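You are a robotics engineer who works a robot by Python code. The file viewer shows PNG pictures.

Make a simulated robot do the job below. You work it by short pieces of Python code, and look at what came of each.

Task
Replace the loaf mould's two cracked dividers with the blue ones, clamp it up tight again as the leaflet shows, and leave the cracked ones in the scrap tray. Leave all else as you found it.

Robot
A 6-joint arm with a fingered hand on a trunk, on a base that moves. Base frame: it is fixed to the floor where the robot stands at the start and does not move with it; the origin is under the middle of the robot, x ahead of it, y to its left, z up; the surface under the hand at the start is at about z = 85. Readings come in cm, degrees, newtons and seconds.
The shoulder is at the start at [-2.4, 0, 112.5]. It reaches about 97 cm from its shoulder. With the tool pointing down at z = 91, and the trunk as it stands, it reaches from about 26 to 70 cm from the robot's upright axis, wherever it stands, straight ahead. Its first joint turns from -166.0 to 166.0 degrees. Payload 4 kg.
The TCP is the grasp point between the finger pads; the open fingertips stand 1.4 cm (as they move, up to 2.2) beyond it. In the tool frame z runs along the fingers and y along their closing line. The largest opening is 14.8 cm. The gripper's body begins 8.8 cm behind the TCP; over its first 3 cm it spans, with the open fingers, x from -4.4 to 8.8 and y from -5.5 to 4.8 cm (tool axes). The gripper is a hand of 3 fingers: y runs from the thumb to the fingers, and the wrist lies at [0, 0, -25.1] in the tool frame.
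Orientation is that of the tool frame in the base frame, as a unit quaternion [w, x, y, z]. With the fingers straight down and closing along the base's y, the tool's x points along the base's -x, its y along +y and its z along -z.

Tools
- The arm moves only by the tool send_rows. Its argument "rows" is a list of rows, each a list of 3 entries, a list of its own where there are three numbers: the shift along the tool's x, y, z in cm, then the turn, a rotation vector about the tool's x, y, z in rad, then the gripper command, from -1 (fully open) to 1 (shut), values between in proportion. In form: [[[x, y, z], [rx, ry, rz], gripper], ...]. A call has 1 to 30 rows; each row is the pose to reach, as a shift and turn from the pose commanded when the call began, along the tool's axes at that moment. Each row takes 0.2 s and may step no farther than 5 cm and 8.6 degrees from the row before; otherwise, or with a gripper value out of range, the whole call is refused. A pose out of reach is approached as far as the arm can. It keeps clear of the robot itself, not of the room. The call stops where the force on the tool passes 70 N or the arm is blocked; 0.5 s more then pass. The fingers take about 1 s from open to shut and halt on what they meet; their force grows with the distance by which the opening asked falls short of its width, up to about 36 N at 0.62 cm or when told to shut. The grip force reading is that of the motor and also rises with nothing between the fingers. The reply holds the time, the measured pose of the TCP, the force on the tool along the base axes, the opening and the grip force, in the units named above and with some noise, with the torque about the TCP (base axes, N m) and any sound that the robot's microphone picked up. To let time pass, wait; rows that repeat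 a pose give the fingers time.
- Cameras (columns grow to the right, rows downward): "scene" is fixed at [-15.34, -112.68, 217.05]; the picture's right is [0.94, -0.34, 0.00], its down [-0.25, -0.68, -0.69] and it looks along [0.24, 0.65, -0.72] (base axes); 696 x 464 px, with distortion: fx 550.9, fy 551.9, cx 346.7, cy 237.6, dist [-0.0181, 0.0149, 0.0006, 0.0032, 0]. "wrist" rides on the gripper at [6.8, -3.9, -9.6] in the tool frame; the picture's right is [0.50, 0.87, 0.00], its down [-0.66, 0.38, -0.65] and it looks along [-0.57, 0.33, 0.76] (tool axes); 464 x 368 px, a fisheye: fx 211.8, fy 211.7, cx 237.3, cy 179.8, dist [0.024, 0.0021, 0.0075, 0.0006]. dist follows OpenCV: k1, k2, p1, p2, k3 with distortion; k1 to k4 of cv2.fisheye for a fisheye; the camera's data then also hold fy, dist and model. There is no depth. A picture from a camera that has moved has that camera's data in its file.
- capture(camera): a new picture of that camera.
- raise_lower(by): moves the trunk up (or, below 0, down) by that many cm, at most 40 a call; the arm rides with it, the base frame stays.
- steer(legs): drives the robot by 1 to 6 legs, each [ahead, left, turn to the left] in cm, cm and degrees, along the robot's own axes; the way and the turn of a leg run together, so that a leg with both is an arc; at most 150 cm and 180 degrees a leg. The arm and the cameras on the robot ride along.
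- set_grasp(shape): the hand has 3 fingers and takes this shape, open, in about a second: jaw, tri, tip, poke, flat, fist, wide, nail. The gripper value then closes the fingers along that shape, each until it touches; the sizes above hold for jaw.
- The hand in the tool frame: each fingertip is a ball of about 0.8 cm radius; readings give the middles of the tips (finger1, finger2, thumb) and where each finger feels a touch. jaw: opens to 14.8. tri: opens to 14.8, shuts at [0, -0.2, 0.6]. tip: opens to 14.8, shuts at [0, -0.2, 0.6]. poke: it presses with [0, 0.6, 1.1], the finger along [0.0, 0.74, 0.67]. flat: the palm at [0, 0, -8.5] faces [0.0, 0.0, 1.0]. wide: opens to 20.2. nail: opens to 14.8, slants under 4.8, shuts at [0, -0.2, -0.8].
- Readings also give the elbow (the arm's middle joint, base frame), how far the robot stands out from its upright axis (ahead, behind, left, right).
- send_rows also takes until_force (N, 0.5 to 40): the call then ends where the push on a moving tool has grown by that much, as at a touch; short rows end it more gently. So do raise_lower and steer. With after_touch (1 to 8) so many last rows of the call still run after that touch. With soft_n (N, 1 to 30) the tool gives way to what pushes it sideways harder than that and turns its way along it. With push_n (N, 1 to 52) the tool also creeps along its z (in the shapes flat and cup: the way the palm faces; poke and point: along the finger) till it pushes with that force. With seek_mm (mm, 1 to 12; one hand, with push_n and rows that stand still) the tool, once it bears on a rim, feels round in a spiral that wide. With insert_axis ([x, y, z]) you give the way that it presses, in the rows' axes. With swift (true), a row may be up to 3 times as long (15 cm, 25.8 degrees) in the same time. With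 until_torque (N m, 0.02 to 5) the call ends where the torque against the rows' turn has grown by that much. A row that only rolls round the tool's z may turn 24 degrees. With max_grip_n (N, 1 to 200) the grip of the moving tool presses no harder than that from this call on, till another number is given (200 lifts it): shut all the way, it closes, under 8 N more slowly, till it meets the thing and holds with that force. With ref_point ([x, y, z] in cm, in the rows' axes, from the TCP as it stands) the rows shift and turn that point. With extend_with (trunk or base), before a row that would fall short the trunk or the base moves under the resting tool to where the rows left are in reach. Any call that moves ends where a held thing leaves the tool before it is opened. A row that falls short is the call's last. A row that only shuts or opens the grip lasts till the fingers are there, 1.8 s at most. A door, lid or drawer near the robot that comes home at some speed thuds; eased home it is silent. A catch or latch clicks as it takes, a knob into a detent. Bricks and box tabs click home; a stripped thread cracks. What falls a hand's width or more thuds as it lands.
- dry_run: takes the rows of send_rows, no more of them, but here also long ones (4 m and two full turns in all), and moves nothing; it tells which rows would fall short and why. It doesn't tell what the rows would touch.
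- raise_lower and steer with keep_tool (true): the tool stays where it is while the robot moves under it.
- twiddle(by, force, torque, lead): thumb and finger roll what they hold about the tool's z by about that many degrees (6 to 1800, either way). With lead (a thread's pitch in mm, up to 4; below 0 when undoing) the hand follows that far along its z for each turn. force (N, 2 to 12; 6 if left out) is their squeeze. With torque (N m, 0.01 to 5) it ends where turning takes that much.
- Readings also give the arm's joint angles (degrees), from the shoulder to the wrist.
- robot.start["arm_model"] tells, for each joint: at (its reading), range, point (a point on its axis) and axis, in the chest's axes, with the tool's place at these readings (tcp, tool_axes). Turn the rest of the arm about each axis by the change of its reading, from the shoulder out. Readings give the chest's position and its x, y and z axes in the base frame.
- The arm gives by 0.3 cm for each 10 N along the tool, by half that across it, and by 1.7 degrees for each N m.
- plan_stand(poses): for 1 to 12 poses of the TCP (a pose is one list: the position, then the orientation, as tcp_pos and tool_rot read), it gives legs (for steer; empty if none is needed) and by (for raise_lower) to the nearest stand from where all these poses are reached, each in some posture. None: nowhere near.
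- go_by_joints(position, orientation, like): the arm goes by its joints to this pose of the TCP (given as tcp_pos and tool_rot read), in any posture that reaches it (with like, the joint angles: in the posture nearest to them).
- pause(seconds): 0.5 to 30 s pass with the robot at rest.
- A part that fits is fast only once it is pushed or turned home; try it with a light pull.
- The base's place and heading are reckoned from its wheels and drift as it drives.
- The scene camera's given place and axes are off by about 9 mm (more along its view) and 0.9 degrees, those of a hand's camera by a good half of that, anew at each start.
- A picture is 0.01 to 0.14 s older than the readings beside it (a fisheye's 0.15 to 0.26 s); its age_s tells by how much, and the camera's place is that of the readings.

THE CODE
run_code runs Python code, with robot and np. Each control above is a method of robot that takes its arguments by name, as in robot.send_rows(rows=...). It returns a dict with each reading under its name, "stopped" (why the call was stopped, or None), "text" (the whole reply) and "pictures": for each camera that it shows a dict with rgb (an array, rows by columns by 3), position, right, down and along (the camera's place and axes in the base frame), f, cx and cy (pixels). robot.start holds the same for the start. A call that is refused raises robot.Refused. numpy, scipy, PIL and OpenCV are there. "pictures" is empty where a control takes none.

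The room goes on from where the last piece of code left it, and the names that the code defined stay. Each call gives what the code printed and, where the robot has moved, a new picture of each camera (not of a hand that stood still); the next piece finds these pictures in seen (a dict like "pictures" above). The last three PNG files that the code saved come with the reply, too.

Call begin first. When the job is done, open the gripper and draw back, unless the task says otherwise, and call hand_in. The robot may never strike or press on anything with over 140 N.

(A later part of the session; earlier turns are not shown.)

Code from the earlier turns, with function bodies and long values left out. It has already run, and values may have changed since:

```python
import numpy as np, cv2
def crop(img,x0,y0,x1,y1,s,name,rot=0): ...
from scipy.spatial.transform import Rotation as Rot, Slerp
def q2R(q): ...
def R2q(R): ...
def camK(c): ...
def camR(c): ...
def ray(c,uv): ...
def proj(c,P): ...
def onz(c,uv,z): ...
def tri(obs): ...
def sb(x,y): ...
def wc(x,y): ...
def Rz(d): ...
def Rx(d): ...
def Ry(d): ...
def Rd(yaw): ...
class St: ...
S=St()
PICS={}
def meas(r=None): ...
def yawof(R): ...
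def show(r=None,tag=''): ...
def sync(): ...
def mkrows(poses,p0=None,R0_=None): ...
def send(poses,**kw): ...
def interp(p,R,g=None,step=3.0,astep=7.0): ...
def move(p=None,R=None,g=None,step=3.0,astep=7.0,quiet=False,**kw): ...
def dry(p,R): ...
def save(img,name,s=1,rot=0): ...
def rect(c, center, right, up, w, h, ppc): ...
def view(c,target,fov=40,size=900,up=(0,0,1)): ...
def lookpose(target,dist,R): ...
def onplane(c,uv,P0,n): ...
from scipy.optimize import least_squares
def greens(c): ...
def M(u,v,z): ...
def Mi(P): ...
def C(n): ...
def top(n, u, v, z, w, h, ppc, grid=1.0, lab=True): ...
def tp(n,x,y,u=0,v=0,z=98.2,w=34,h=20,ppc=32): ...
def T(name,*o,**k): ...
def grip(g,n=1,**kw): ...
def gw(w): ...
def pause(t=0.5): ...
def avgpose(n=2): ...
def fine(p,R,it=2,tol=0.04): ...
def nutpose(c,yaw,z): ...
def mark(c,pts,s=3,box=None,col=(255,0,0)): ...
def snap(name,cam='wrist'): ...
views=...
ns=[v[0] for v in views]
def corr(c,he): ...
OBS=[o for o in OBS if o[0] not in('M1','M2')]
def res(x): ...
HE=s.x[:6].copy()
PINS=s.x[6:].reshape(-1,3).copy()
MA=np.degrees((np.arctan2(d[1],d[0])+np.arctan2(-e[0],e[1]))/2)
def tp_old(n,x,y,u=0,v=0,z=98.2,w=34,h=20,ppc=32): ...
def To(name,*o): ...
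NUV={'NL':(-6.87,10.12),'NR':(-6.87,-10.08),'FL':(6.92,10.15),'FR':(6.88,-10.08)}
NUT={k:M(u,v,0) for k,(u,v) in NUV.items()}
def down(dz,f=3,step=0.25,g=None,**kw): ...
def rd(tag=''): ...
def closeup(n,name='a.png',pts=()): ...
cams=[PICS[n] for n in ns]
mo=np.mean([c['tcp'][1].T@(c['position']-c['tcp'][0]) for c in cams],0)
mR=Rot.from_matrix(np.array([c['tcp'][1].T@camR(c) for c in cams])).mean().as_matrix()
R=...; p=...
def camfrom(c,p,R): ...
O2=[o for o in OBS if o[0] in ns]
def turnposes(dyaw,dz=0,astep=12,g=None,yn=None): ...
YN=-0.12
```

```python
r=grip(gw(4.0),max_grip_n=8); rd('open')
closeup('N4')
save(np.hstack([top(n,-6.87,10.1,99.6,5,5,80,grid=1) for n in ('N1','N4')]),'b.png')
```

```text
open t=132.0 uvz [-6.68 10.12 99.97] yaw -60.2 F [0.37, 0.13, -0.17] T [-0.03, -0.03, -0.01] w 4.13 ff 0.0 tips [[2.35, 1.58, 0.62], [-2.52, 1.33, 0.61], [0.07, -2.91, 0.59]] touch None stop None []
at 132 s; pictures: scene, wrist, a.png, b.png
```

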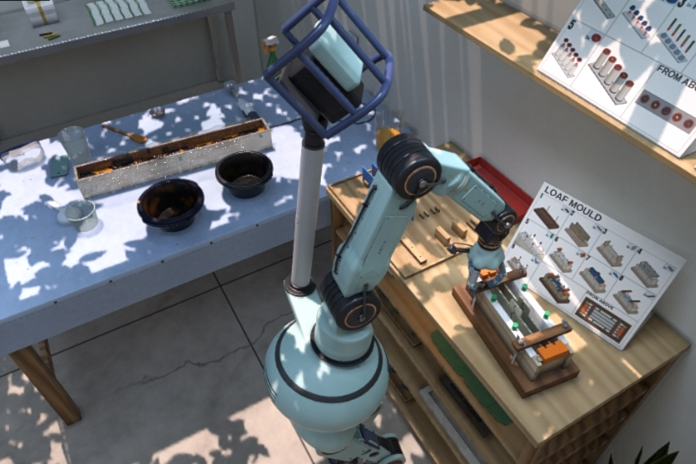

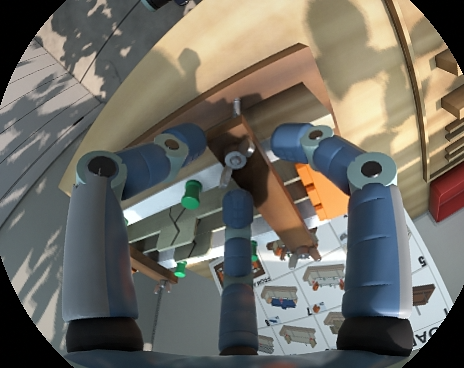

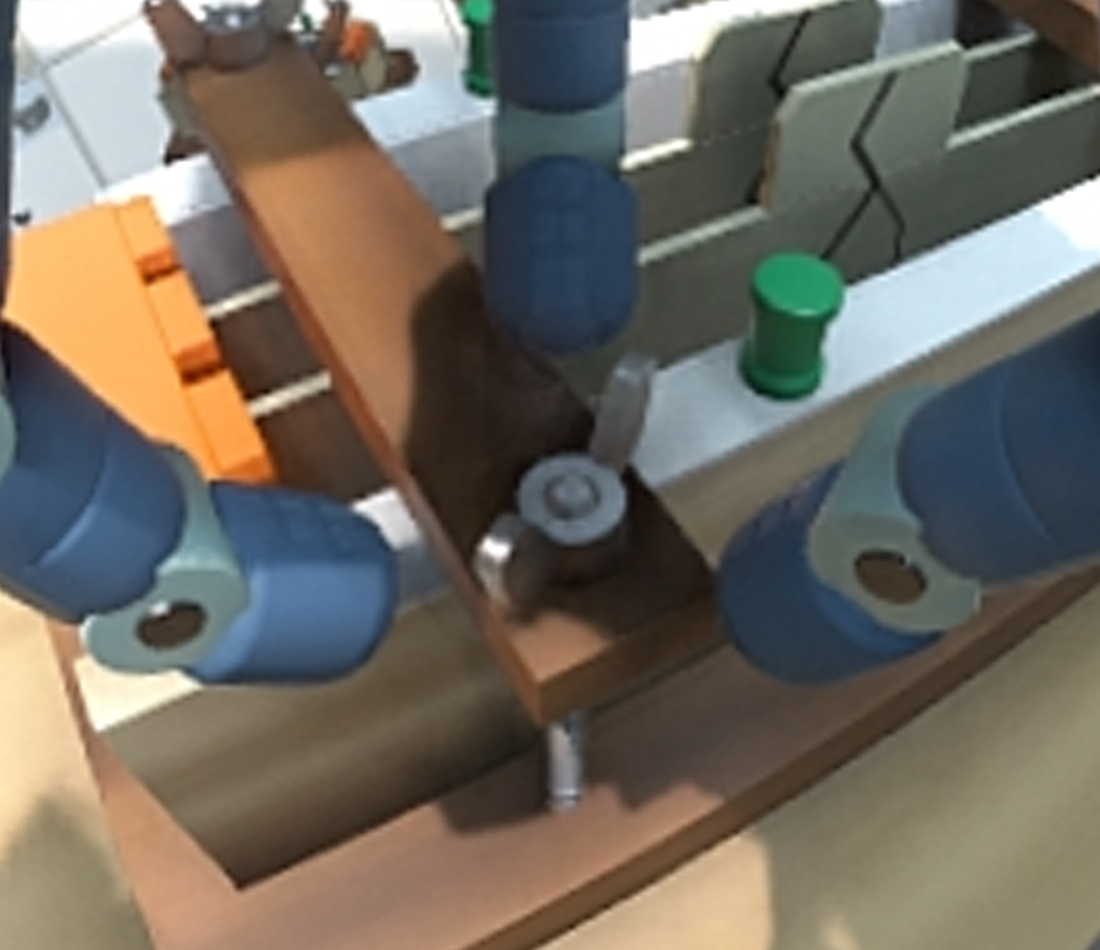

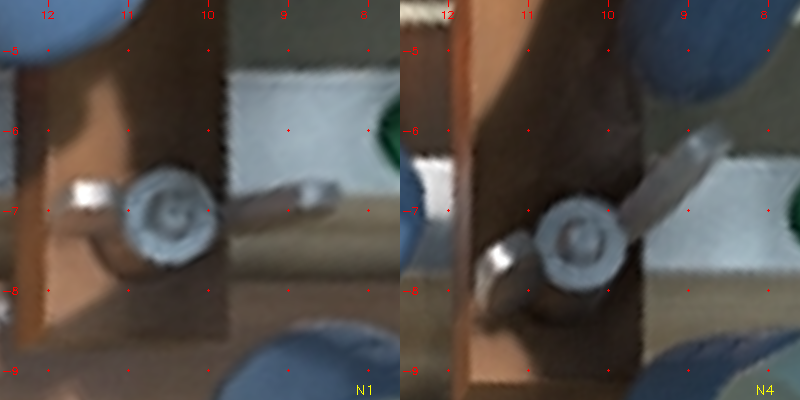

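```python
def cyaw():  # tracked yaw relative to mould, unwrapped to (-275,85]
    y=yawof(S.R)-MA
    return y-360 if y>85 else y
def resync(tol=0.12):
    pm,Rm=meas(pause())
    e=pm-S.p; ea=np.degrees(Rot.from_matrix(Rm@S.R.T).as_rotvec())
    if np.linalg.norm(e)>tol: S.p=S.p+e*0.85
    if np.linalg.norm(ea)>0.5: S.R=Rot.from_rotvec(np.radians(ea*0.8)).as_matrix()@S.R
    return e,ea
def spin_to(c,yaw,z,g=None,astep=22,**kw):
    # turn about the vertical (pure roll rows), then settle the place
    dy=yaw-cyaw()
    if abs(dy)>9:
        r=send(turnposes(dy,0,astep,g),**kw)
        if r['stopped']: rd('spin stop'); return r
    p,R=nutpose(c,MA+yaw,z)
    return move(p,R,g,quiet=True)
def mf(t=0.5):
    r=pause(t); return np.array(r['mean force'])
LOG={k:[] for k in NUT}; ANG={'NL':30,'NR':0,'FL':0,'FR':0}
WO=gw(4.0)
def undo(key,y0,y1,z,dz,gn=5,test=0.2):
    c=NUT[key]
    spin_to(c,y0,z); e,ea=resync(); spin_to(c,y0,z)
    r=grip(1.0,max_grip_n=gn); F0=mf(1.0); rd(' grip')
    r=send(turnposes(y1-y0,dz,15),until_torque=0.25); F1=mf(); rd(' turn')
    if r['stopped'] : return 'stopped'
    ANG[key]+=y1-y0
    move(S.p+[0,0,test],quiet=True); F2=mf(); 
    print(key,'ang',ANG[key],'e',e,ea,'F0',F0,'F1',F1,'pull',F2,'z',meas()[0][2],S.r['touch'] if 'touch' in S.r else None)
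    LOG[key].append((ANG[key],F1,F2,meas()[0][2]))
    return F2[2]
def release(back=0.2):
    move(S.p-[0,0,back],quiet=True); grip(WO)
f=undo('NL',-60,30,99.68,0.03); release(); snap('U0')
f=undo('NL',-150,30,99.70,0.06); release(); snap('U1')
save(np.hstack([mark(C(n),[],5,(190,120,290,210)) for n in ('U1','U0','N4')]),'a.png',1,2)
```

```text
grip t=136.8 uvz [-6.66 10.27 99.64] yaw -59.8 F [0.79, 0.97, 0.33] T [0.01, 0.01, 0.0] w 0.89 ff 3.3 tips [[0.79, 0.6, 0.59], [-1.0, 0.61, 0.58], [-0.05, -1.51, 0.63]] touch [[0.55, 0.06, 0.67], [-0.65, 0.31, 0.75], [-0.13, -0.86, 0.68]] stop None []
 turn t=139.0 uvz [-6.89 10.39 99.58] yaw 30.1 F [-2.65, 0.93, 0.62] T [-0.02, 0.02, -0.04] w 0.92 ff 5.0 tips [[0.74, 0.67, 0.54], [-0.68, 0.47, 0.57], [-0.05, -1.51, 0.63]] touch [[0.63, 0.14, 0.73], [-0.33, 0.02, 0.68], [0.12, -1.0, 0.74]] stop None []
NL ang 120 e [-0.12 -0.15 -0.01] [-0.51  0.02 -0.19] F0 [0.79 0.97 0.33] F1 [-2.65  0.93  0.62] pull [-2.24  1.63 -0.19] z 99.92 [[0.74, 0.1, 0.73], [-0.25, 0.14, 0.82], [0.0, -0.88, 0.89]]
 grip t=148.8 uvz [-6.85 10.01 99.7 ] yaw -149.9 F [-1.15, -1.91, 0.05] T [-0.02, 0.04, -0.04] w 1.15 ff 5.3 tips [[1.95, 1.13, 0.57], [-1.06, 0.58, 0.71], [-0.02, -1.11, 0.56]] touch [[1.48, 0.66, 0.47], [-0.67, 0.42, 0.79], [0.1, -0.48, 0.65]] stop None []
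 turn t=152.1 uvz [-6.9  10.18 99.76] yaw 30.2 F [-1.33, -4.45, 0.91] T [-0.02, -0.07, -0.04] w 1.17 ff 5.4 tips [[1.9, 0.94, 0.61], [-0.87, 0.46, 0.59], [0.02, -1.37, 0.63]] touch [[1.38, 0.69, 0.4], [-0.5, 0.0, 0.81], [-0.09, -0.86, 0.71]] stop None []
NL ang 300 e [-0.01  0.01  0.01] [0.08 0.14 0.12] F0 [-1.15 -1.91  0.05] F1 [-1.33 -4.45  0.91] pull [-1.51 -3.99 -1.86] z 99.78 [[1.41, 0.67, 0.44], [-0.54, 0.12, 0.75], [-0.12, -0.77, 0.86]]
at 156 s; pictures: scene, wrist, a.png
```

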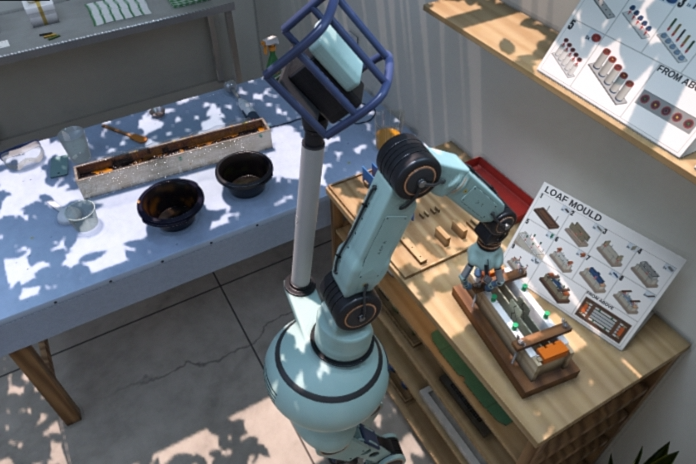

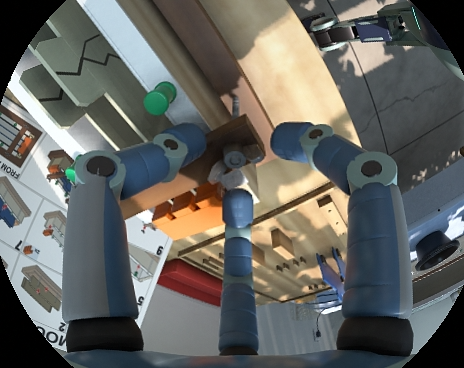

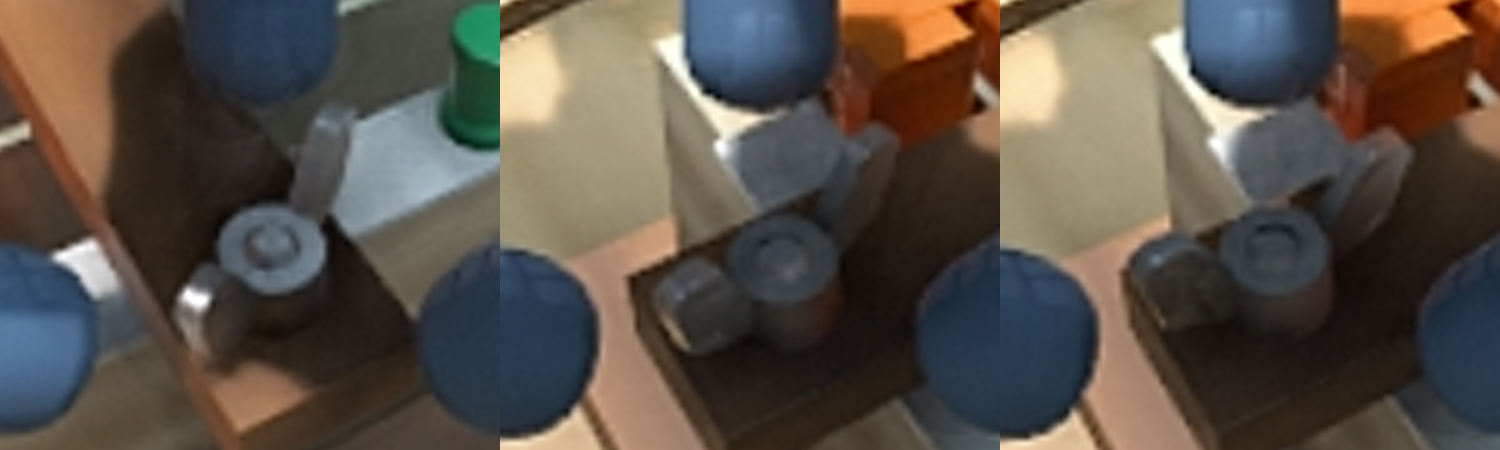

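```python
ims=[top(n,-6.87,10.1,98.8,4,4,70,grid=0.5,lab=False) for n in ('N1','N4','U0','U1','D6','D9')]
save(np.vstack([np.hstack(ims[:3]),np.hstack(ims[3:])]),'a.png',1.5)
for n in ('N1','N4','U0','U1'):
    c=C(n); G=greens(c); uv=proj(c,PINS); print(n,Mi(c['position']),[ (np.array(min(G,key=lambda g:np.hypot(g[0]-q[0],g[1]-q[1]))[:2])-q).round(1).tolist() for q in uv])
```

```text
N1 [-10.45  16.63 111.97] [[-1.0, -0.0], [0.1, 0.4], [0.1, 0.6], [0.7, 0.7]]
N4 [-13.07  13.83 108.66] [[-1.1, 0.3], [2.3, -0.2], [61.4, 42.4], [-0.4, 1.4]]
U0 [-10.57   3.95 108.7 ] [[-1.7, -1.6], [-7.9, 3.6], [100.6, 131.5], [73.4, 93.1]]
U1 [-10.5    3.83 108.58] [[-1.6, -0.6], [-7.6, 4.3], [101.6, 134.7], [74.4, 94.4]]
at 156 s; pictures: a.png
```

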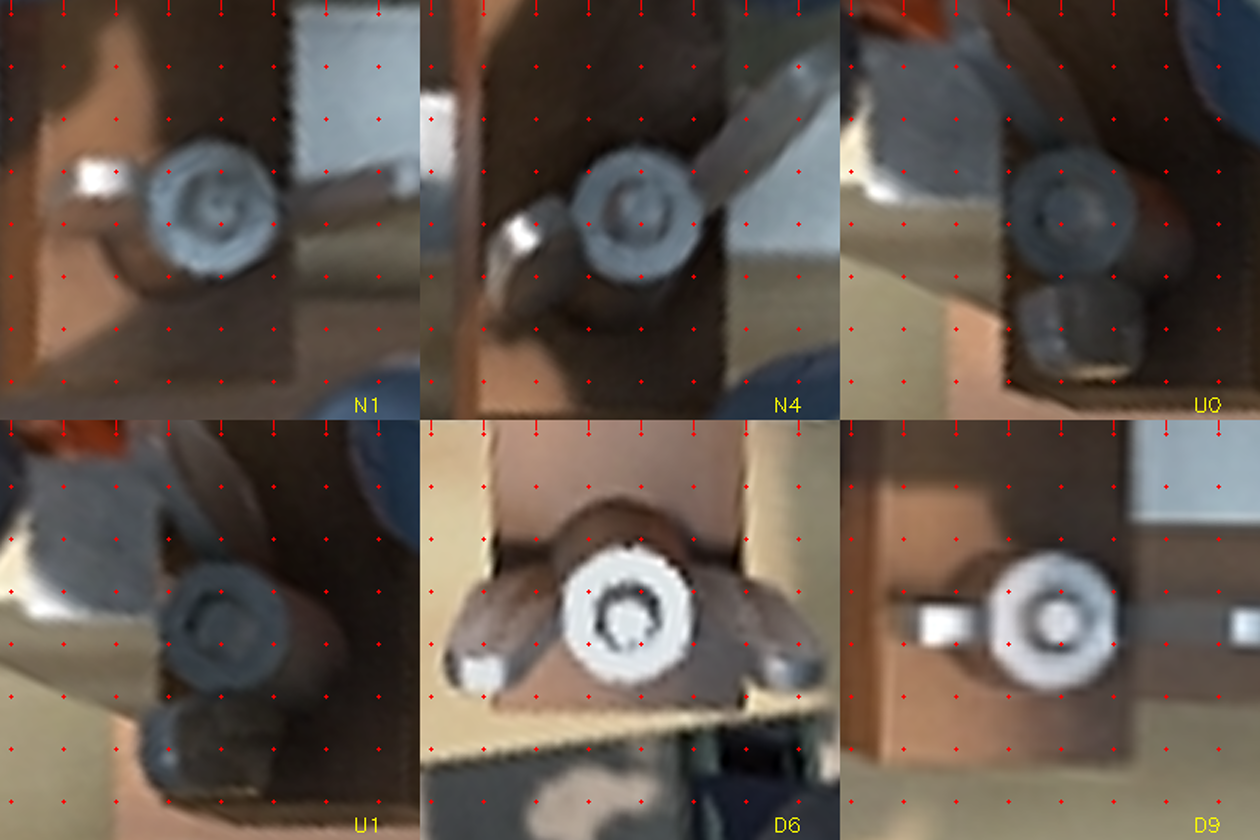

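```python
NUV['NL']=(-6.82,10.02); NUT['NL']=M(*NUV['NL'],0); YN=-0.04
def tipr(): 
    t=np.array(S.r['fingertips']); return np.hypot(t[:,0],t[:,1])
def touches():
    return S.r.get('touch') or [None]*3
def ylim(c):
    az=np.degrees(np.arctan2(c[1]+34.7,c[0]-12.5)); mid=az-90.4-MA
    return mid-160,mid+160
UY=[cyaw()]
def cyaw():
    y=yawof(S.R)-MA
    j=S.r['joint angles']; est=S.r['robot x, y, heading'][2]-j[0]-j[6]-90.4-MA
    return y+360*round((est-y)/360)
PSI={'NL':-5.0,'NR':-90.0,'FL':-90.0,'FR':-90.0}; ANG['NL']=265
def seat(key,y0,z,gn=5,verbose=True):
    # close on the nut; if a tip lands on a wing's end, turn to suit and close again
    c=NUT[key]; lo,hi=ylim(c)
    for k in range(4):
        spin_to(c,y0,z); e,ea=resync(0.15); 
        if np.linalg.norm(e)>0.15: spin_to(c,y0,z)
        grip(1.0,max_grip_n=gn); F0=mf(1.0); r=tipr(); i=int(np.argmax(r)); t=touches()
        if verbose: print('  seat yaw %.0f'%y0,'r',r,'F',F0,'w',S.r['grip_width'],'touch',[None if a is None else np.round(a,2).tolist() for a in t])
        if r[i]<1.8: return y0
        a=np.degrees(np.arctan2(t[i][1],t[i][0])) if t[i] is not None else (30,150,270)[i]
        lam=(a+30)%60-30
        if abs(lam)<8: lam=np.sign(lam+1e-6)*12
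        ANG[key]-=lam; y0=y0-lam
        if y0<lo: y0+=60
        if y0>hi: y0-=60
        grip(WO)
    return None
def undo(key,z,pitch=0.1,gn=5,maxturn=300,test=0.22):
    c=NUT[key]; lo,hi=ylim(c)
    y0=PSI[key]+60*np.ceil((lo-PSI[key])/60)
    y0=seat(key,y0,z,gn)
    if y0 is None: return None
    d=min(hi-y0,maxturn)
    r=send(turnposes(d,pitch*d/360,15),until_torque=0.25); F1=mf(); T1=S.r['torque']; z1=meas()[0][2]; r1=tipr()
    if r['stopped']: rd('STOP'); return None
    ANG[key]+=d-12; PSI[key]=y0+d-12
    move(S.p+[0,0,test],quiet=True); F2=mf(1.0)
    print(key,'ang %.0f'%ANG[key],'F1',F1,'Tz',T1[2],'r',r1,'pull',F2,'z %.2f %.2f'%(z1,meas()[0][2]),'touch z',[None if a is None else a[2] for a in touches()], [l for l in r['text'].split('\n') if 'sound' in l or 'hear' in l])
    return F2[2]
ims=[]
for i in range(2):
    f=undo('NL',99.68)
    if f is None or f>-0.8: break
    release(0.22); snap('U%d'%(i+2)); ims.append(mark(C('U%d'%(i+2)),[],5,(190,120,290,210)))
closeup('tmp','a.png')
if ims: save(np.hstack(ims[::-1]),'b.png',1,2)
```

```text
seat yaw -245 r [1.21 1.28 1.83] F [-0.88  0.    0.09] w 1.52 touch [[0.68, 0.18, 0.74], [-0.57, 0.54, 0.62], [0.58, -1.63, 0.5]]
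  seat yaw -235 r [1.15 1.62 1.71] F [-0.32  0.13  0.2 ] w 1.71 touch [[0.52, 0.19, 0.73], [-1.04, 1.13, 0.46], [0.49, -1.26, 0.54]]
NL ang 563 F1 [0.11 1.74 1.18] Tz -0.04 r [1.05 1.79 1.49] pull [ 1.44  1.62 -1.34] z 99.74 99.87 touch z [0.78, 0.54, 0.48] []
  seat yaw -247 r [1.18 1.36 1.26] F [ 0.3  -2.87 -0.09] w 1.11 touch [[0.62, 0.18, 0.58], [-1.1, 0.23, 0.49], [-0.11, -0.76, 0.58]]
NL ang 851 F1 [-1.92 -2.91 -0.13] Tz -0.03 r [1.05 1.36 1.26] pull [-1.47 -2.25 -2.27] z 99.76 99.83 touch z [0.64, 0.51, 0.74] []
at 194 s; pictures: scene, wrist, a.png, b.png
```

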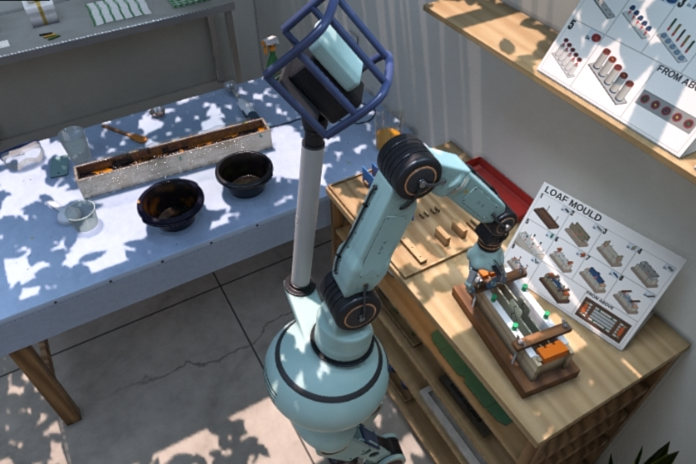

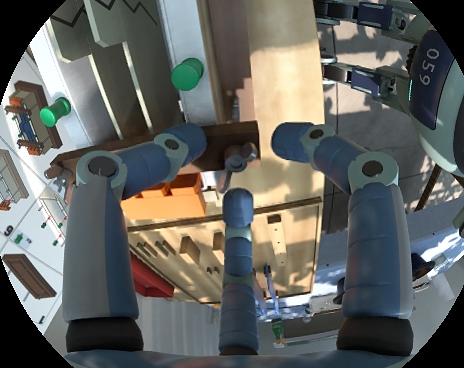

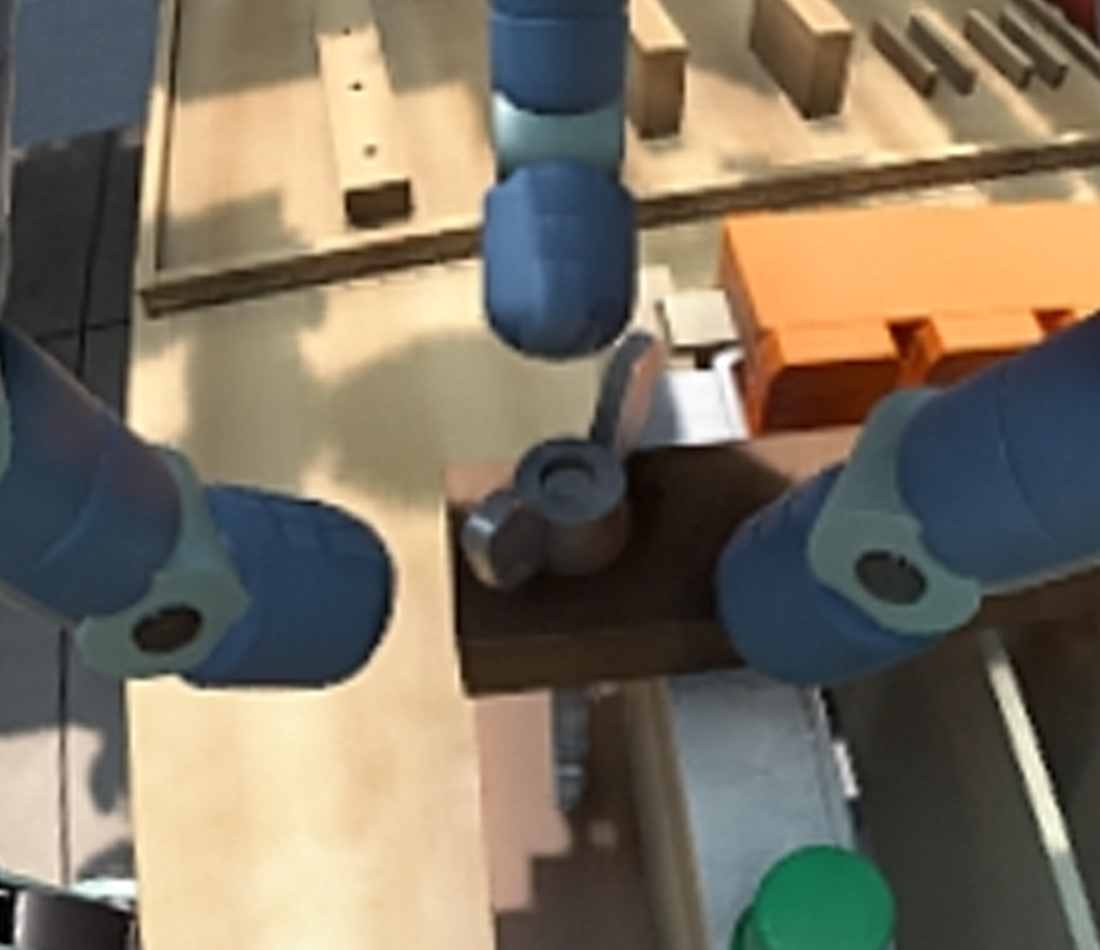

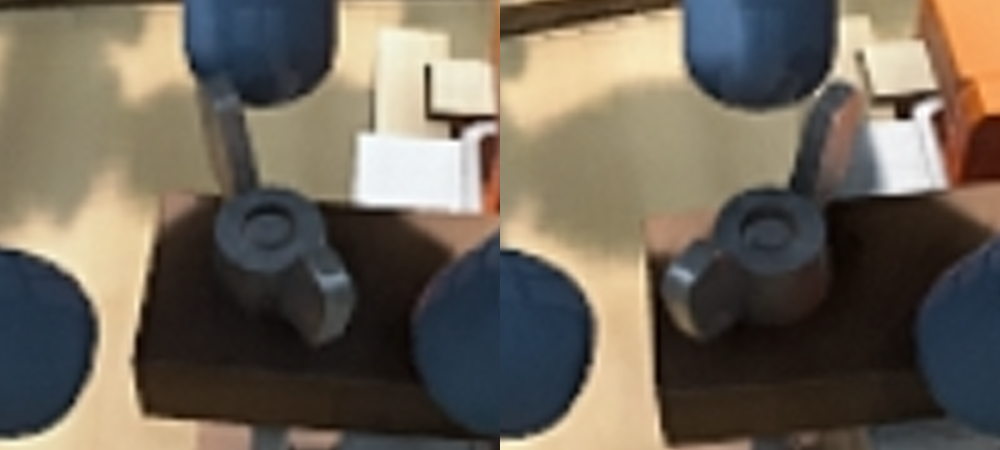

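```python
def zfor(key): return max(99.68,99.45+ANG[key]/3600)
def run_undo(key,n,pic=True):
    ims=[]; f=None
    for i in range(n):
        f=undo(key,zfor(key))
        if f is None or f>-0.8: break
        release(0.22)
        if pic: snap('tmp'); ims.append(mark(C('tmp'),[],3,(190,120,290,210)))
    if ims: save(np.hstack(ims[::-1]),'b.png',1,2)
    if f is None or f>-0.8: closeup('tmp','a.png')
    return f
run_undo('NL',4)
```

```text
seat yaw -199 r [1.35 1.28 1.87] F [-1.25  0.2   0.3 ] w 1.68 touch [[0.56, 0.15, 0.58], [-0.58, 0.44, 0.59], [0.45, -1.53, 0.52]]
  seat yaw -185 r [1.27 1.41 1.07] F [0.2  2.84 0.  ] w 1.06 touch [[0.58, 0.58, 0.66], [-0.86, 1.05, 0.5], [0.37, -0.7, 0.66]]
NL ang 1109 F1 [ 4.32 -3.17 -0.8 ] Tz 0.01 r [1.23 1.53 1.07] pull [ 4.68 -2.57 -2.53] z 99.85 99.99 touch z [0.51, 0.49, 0.58] []
  seat yaw -241 r [1.18 1.39 1.23] F [ 0.6  -2.02  0.19] w 1.29 touch [[0.76, 0.12, 0.6], [-1.23, 0.17, 0.46], [-0.23, -0.73, 0.6]]
NL ang 1397 F1 [-2.48 -0.35  0.34] Tz -0.01 r [1.24 1.35 1.23] pull [-2.42 -0.12 -3.78] z 99.85 99.81 touch z [0.59, 0.43, 0.63] []
  seat yaw -193 r [1.17 1.13 2.08] F [-2.4  -0.99  0.07] w 1.91 touch [[0.48, 0.15, 0.57], [-0.48, 0.39, 0.69], [0.36, -1.69, 0.4]]
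  seat yaw -175 r [1.29 1.58 1.33] F [-1.18  1.37 -0.12] w 1.41 touch [[0.52, 0.4, 0.57], [-1.03, 1.04, 0.46], [0.38, -0.96, 0.57]]
NL ang 1649 F1 [2.62 0.29 0.13] Tz -0.02 r [1.29 1.75 1.18] pull [ 1.3  -0.24 -0.71] z 99.91 100.11 touch z [0.52, 0.64, 0.64] []
at 251 s; pictures: scene, wrist, b.png, a.png
```

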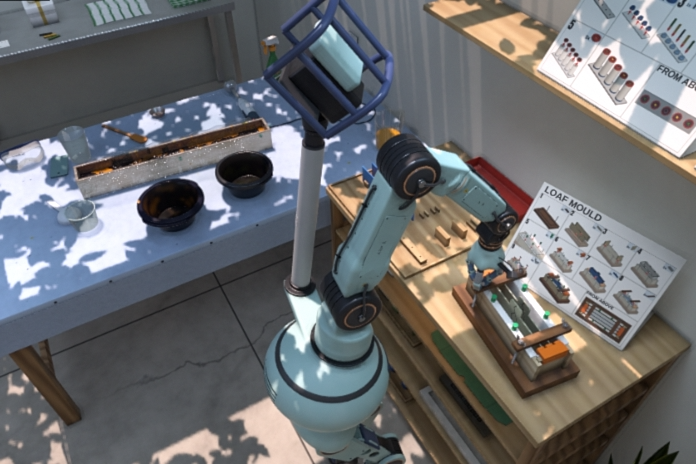

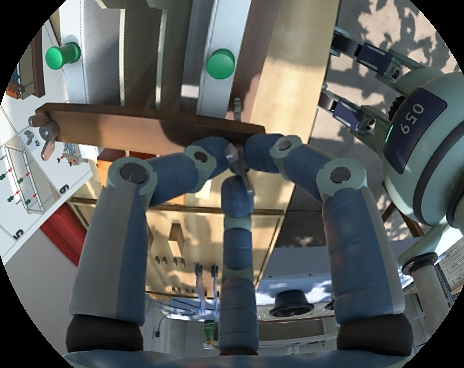

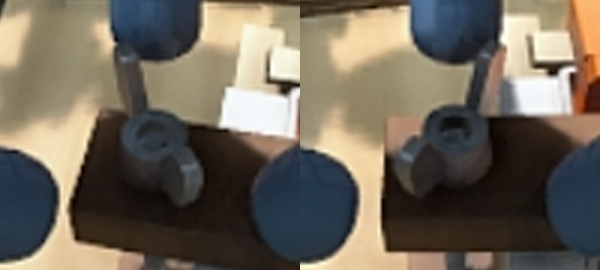

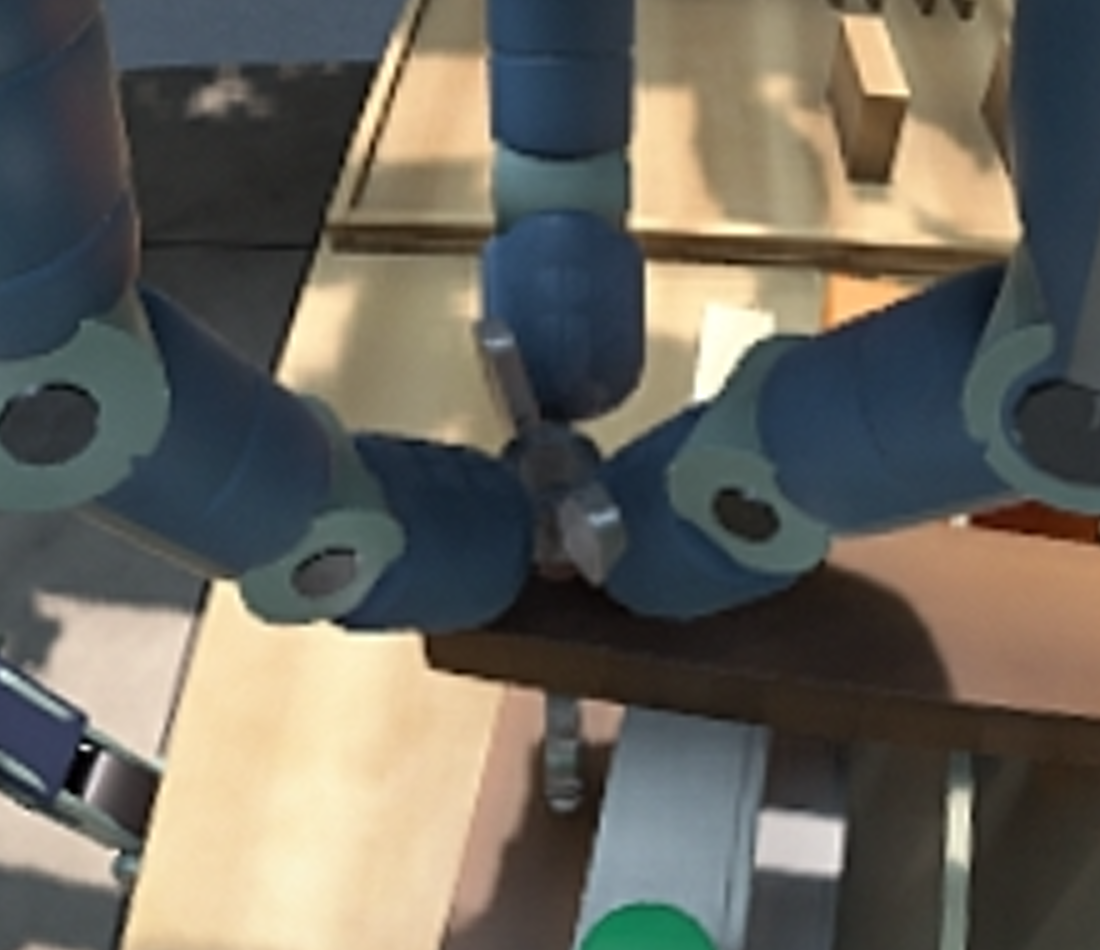

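```python
for i in range(4):
    move(S.p+[0,0,0.12],quiet=True); F=mf(1); print(F,Mi(meas()[0]),tipr(),S.r['grip_width'],touches())
    if F[2]<-2: break
closeup('tmp','a.png')
```

```text
[ 0.54 -0.25 -0.67] [ -6.84  10.06 100.12] [1.25 1.75 1.18] 1.39 [[0.51, 0.42, 0.52], [-0.99, 1.23, 0.6], [0.45, -0.81, 0.58]]
[ 0.17 -0.04 -0.07] [ -6.78  10.05 100.39] [1.25 1.75 1.18] 1.32 [[0.51, 0.53, 0.66], [-0.9, 1.18, 0.66], [0.37, -0.81, 0.62]]
[-0.15  0.04 -0.43] [ -6.72   9.86 100.4 ] [1.25 1.75 1.18] 1.32 [[0.49, 0.5, 0.59], [-0.82, 1.19, 0.54], [0.41, -0.82, 0.64]]
[ 0.05  0.06 -0.43] [ -6.72  10.06 100.46] [1.25 1.75 1.18] 1.32 [[0.51, 0.47, 0.61], [-0.94, 1.24, 0.65], [0.38, -0.77, 0.59]]
at 258 s; pictures: scene, wrist, a.png
```

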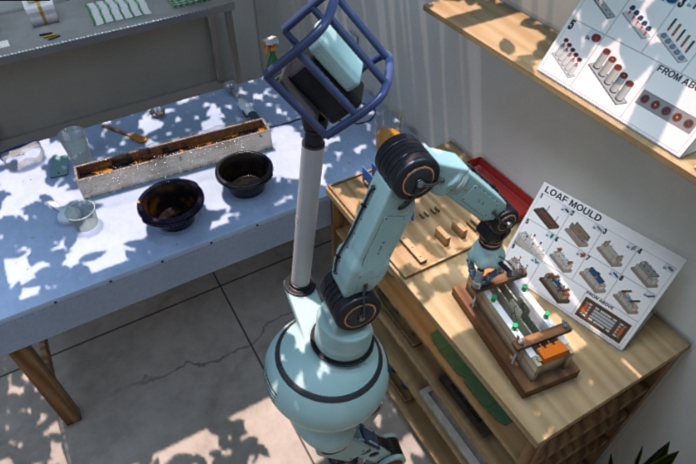

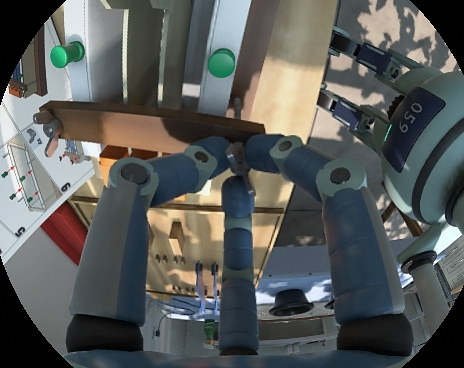

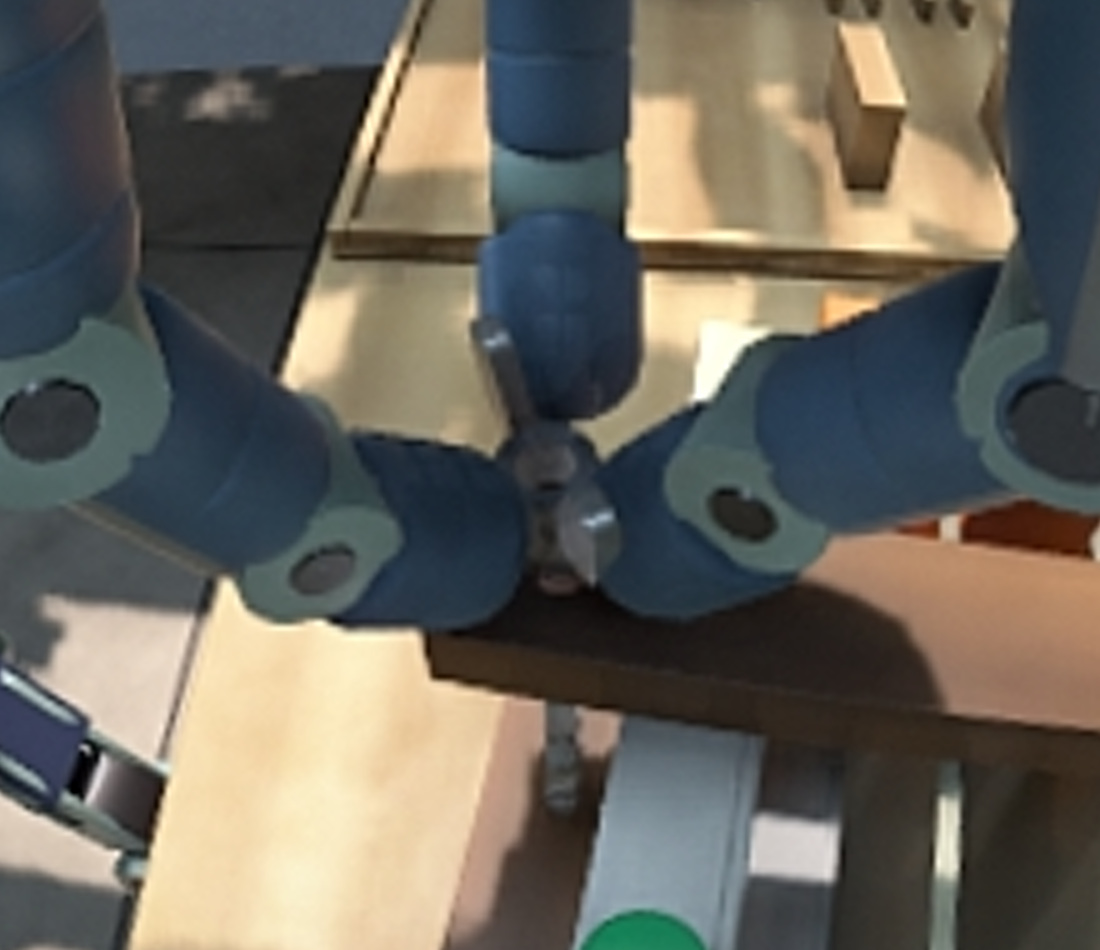

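```python
FREE={'NL':(ANG['NL'],PSI['NL'],cyaw())}
move(S.p+[0,0,1.0],step=0.25,quiet=True); move(S.p+[0,0,5],step=1,quiet=True)
closeup('H1','a.png')
def yawmove(p,yaw,step=3,astep=7,**kw):
    # straight move with an unwrapped yaw (relative to the mould)
    y0=cyaw(); p0=S.p.copy(); p=np.array(p,float); Rs=S.R.copy()
    n=int(max(1,np.ceil(np.linalg.norm(p-p0)/step),np.ceil(abs(yaw-y0)/astep)))
    E=Rot.from_matrix(Rs@Rd(MA+y0).T).as_rotvec()
    P=[(p0+(p-p0)*i/n,Rot.from_rotvec(E*(1-i/n)).as_matrix()@Rd(MA+y0+(yaw-y0)*i/n),S.g) for i in range(1,n+1)]
    for i in range(0,n,30):
        r=send(P[i:i+30],**kw)
        if r['stopped']: rd('STOP'); break
    return r
yawmove([52,-14,105],60); snap('B2')
def wtop(n,x,y,z,w,h,ppc,grid=5):
    c=C(n); im=rect(c,[x,y,z],[0,-1,0],[1,0,0],w,h,ppc).copy(); H,W=im.shape[:2]
    for k in np.arange(np.ceil((y-w/2)/grid)*grid,y+w/2,grid):
        xx=int(round(W/2-(k-y)*ppc)); cv2.putText(im,'%g'%k,(xx-8,14),0,0.4,(255,0,0),1)
        for j in np.arange(np.ceil((x-h/2)/grid)*grid,x+h/2,grid):
            yy=int(round(H/2-(j-x)*ppc)); cv2.circle(im,(xx,yy),2,(255,0,0),-1); cv2.putText(im,'%g'%j,(2,yy+4),0,0.4,(255,0,0),1)
    return im
save(wtop('B2',60,5,85.5,66,60,14),'b.png')
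save(wtop('B1',60,5,85.5,66,60,14),'c.png')
```

```text
at 263 s; pictures: scene, wrist, a.png, b.png, c.png
```

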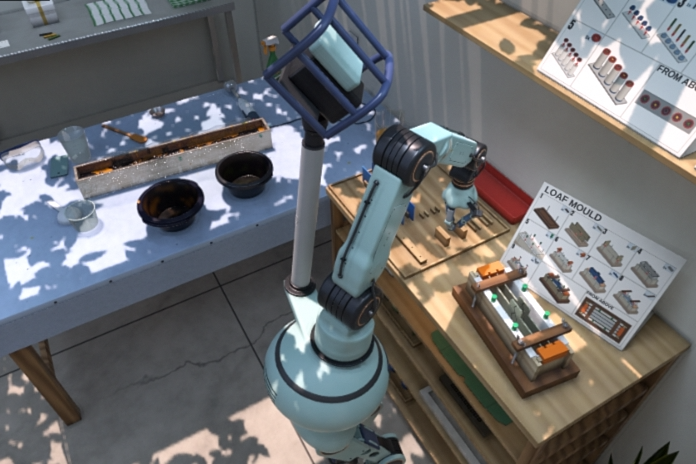

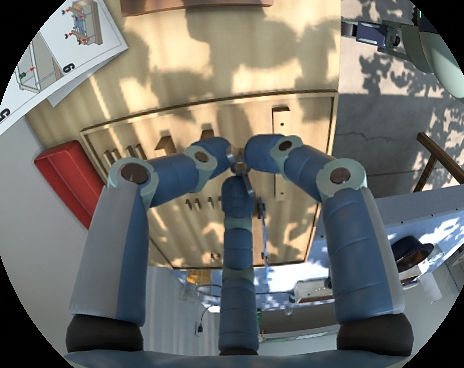

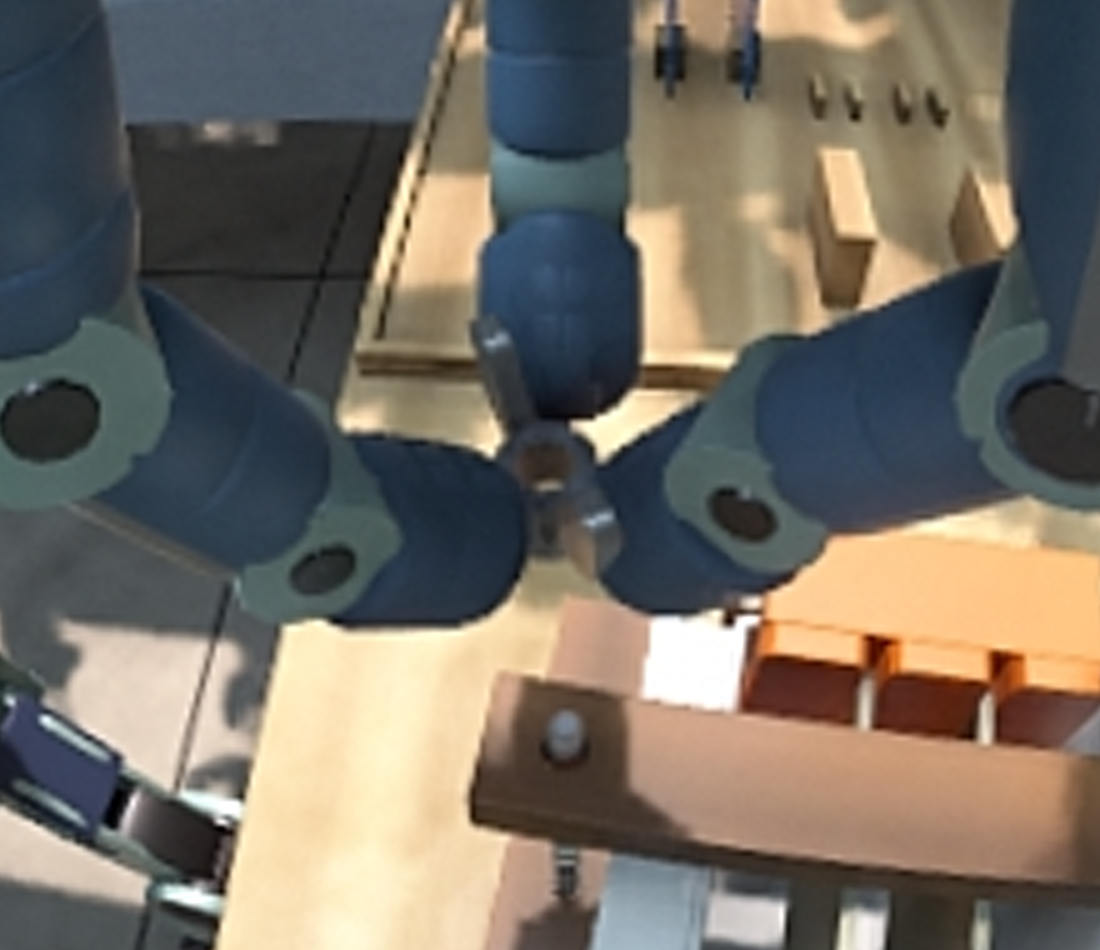

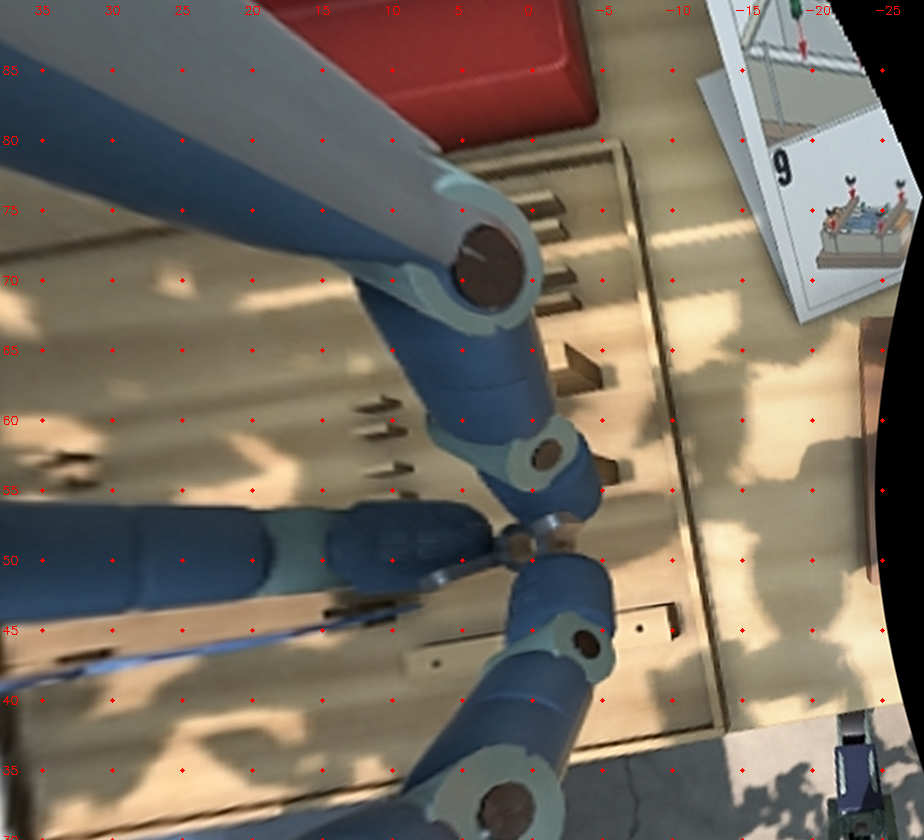

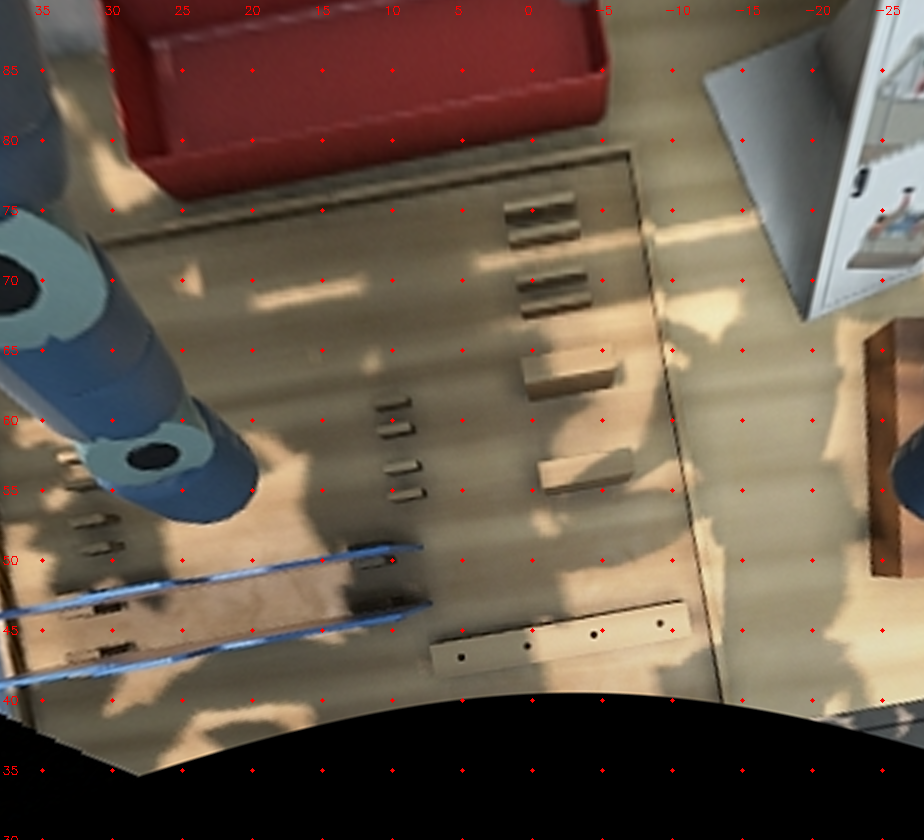

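```python
SPOT={'NL':np.array([45.5,-17.6]),'NR':np.array([51.5,-16.8]),'FL':np.array([57.5,-16.0]),'FR':np.array([63.5,-15.0])}
PUT={}
def setdown(key,yaw=-30,ztab=None):
    x,y=SPOT[key]
    yawmove([x,y,max(S.p[2],104)],yaw)
    z0=88.0 if ztab is None else ztab+0.8
    move([x,y,z0+2],step=2,quiet=True,until_force=8); resync(0.1); move([x,y,z0],Rd(MA+yaw),step=1,quiet=True)
    r=down(3.0 if ztab is None else 1.4,2.5,0.1); F=mf(); rd('touch')
    PUT[key]=(meas()[0].copy(),yaw)
    return r
r=setdown('NL'); closeup('tmp','a.png')
```

```text
touch t=278.6 uvz [-11.51  24.76  86.43] yaw -30.2 F [0.0, -0.02, 0.17] T [-0.01, 0.01, 0.02] w 1.38 ff 3.4 tips [[1.12, 0.59, 0.56], [-1.51, 0.88, 0.52], [0.03, -1.19, 0.5]] touch [[0.45, 0.48, 0.56], [-1.07, 1.19, 0.49], [0.38, -0.83, 0.62]] stop None []
at 279 s; pictures: scene, wrist, a.png
```

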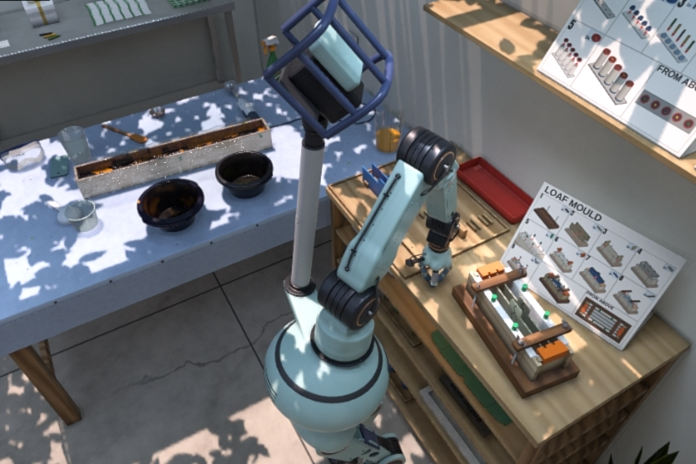

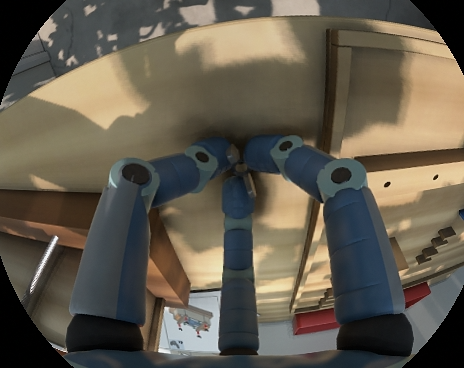

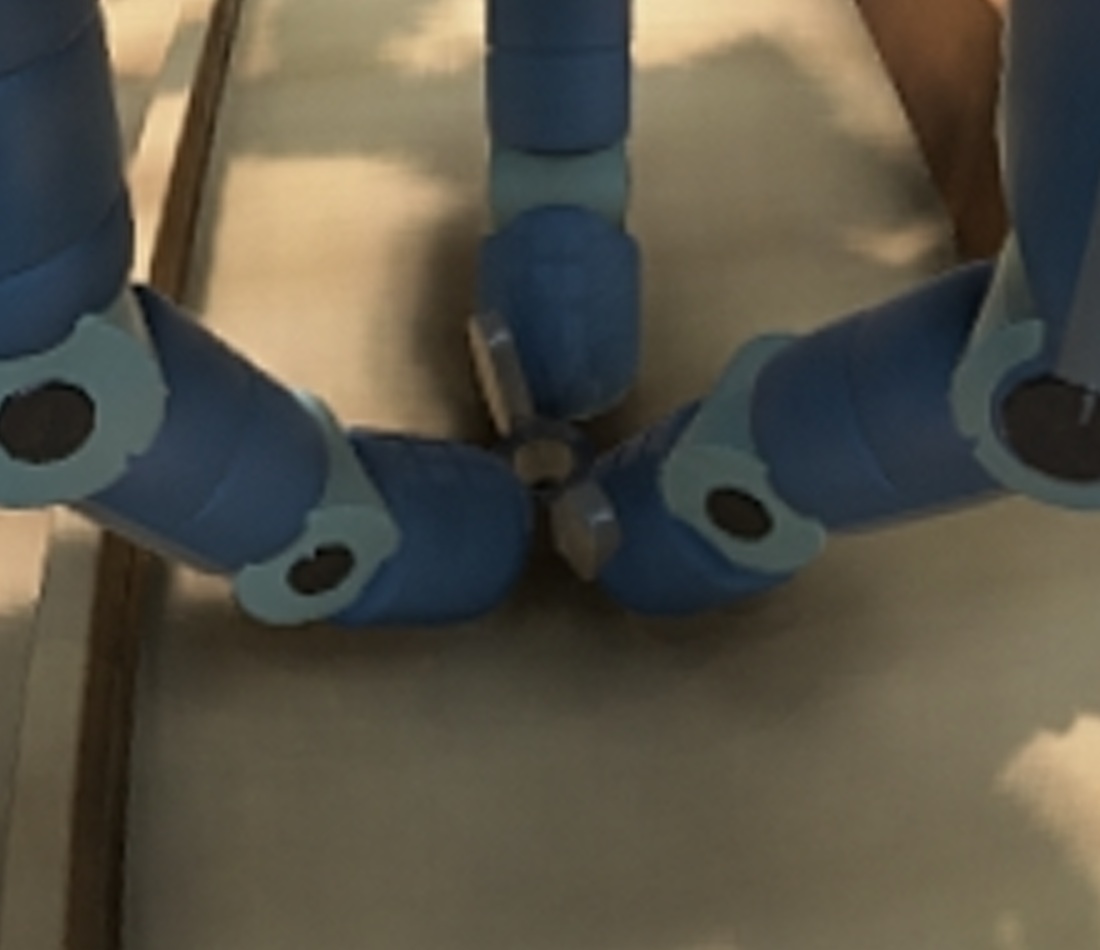

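```python
def softopen(w1=4.0,n=8):
    w0=S.r['grip_width']
    return send([(S.p,S.R,gw(w)) for w in np.linspace(w0+0.4,w1,n)])
softopen(); rd(); closeup('P_NL','a.png')
move(S.p+[0,0,4],step=1,quiet=True); snap('P2_NL')
```

```text
t=282.4 uvz [-11.51  24.75  86.48] yaw -30.2 F [-0.02, 0.06, 0.76] T [-0.07, 0.05, 0.01] w 4.24 ff 3.9 tips [[2.51, 1.36, 0.62], [-2.35, 1.36, 0.6], [0.03, -2.87, 0.64]] touch [None, None, [0.16, -3.14, 1.57]] stop None []
at 285 s; pictures: scene, wrist, a.png
```

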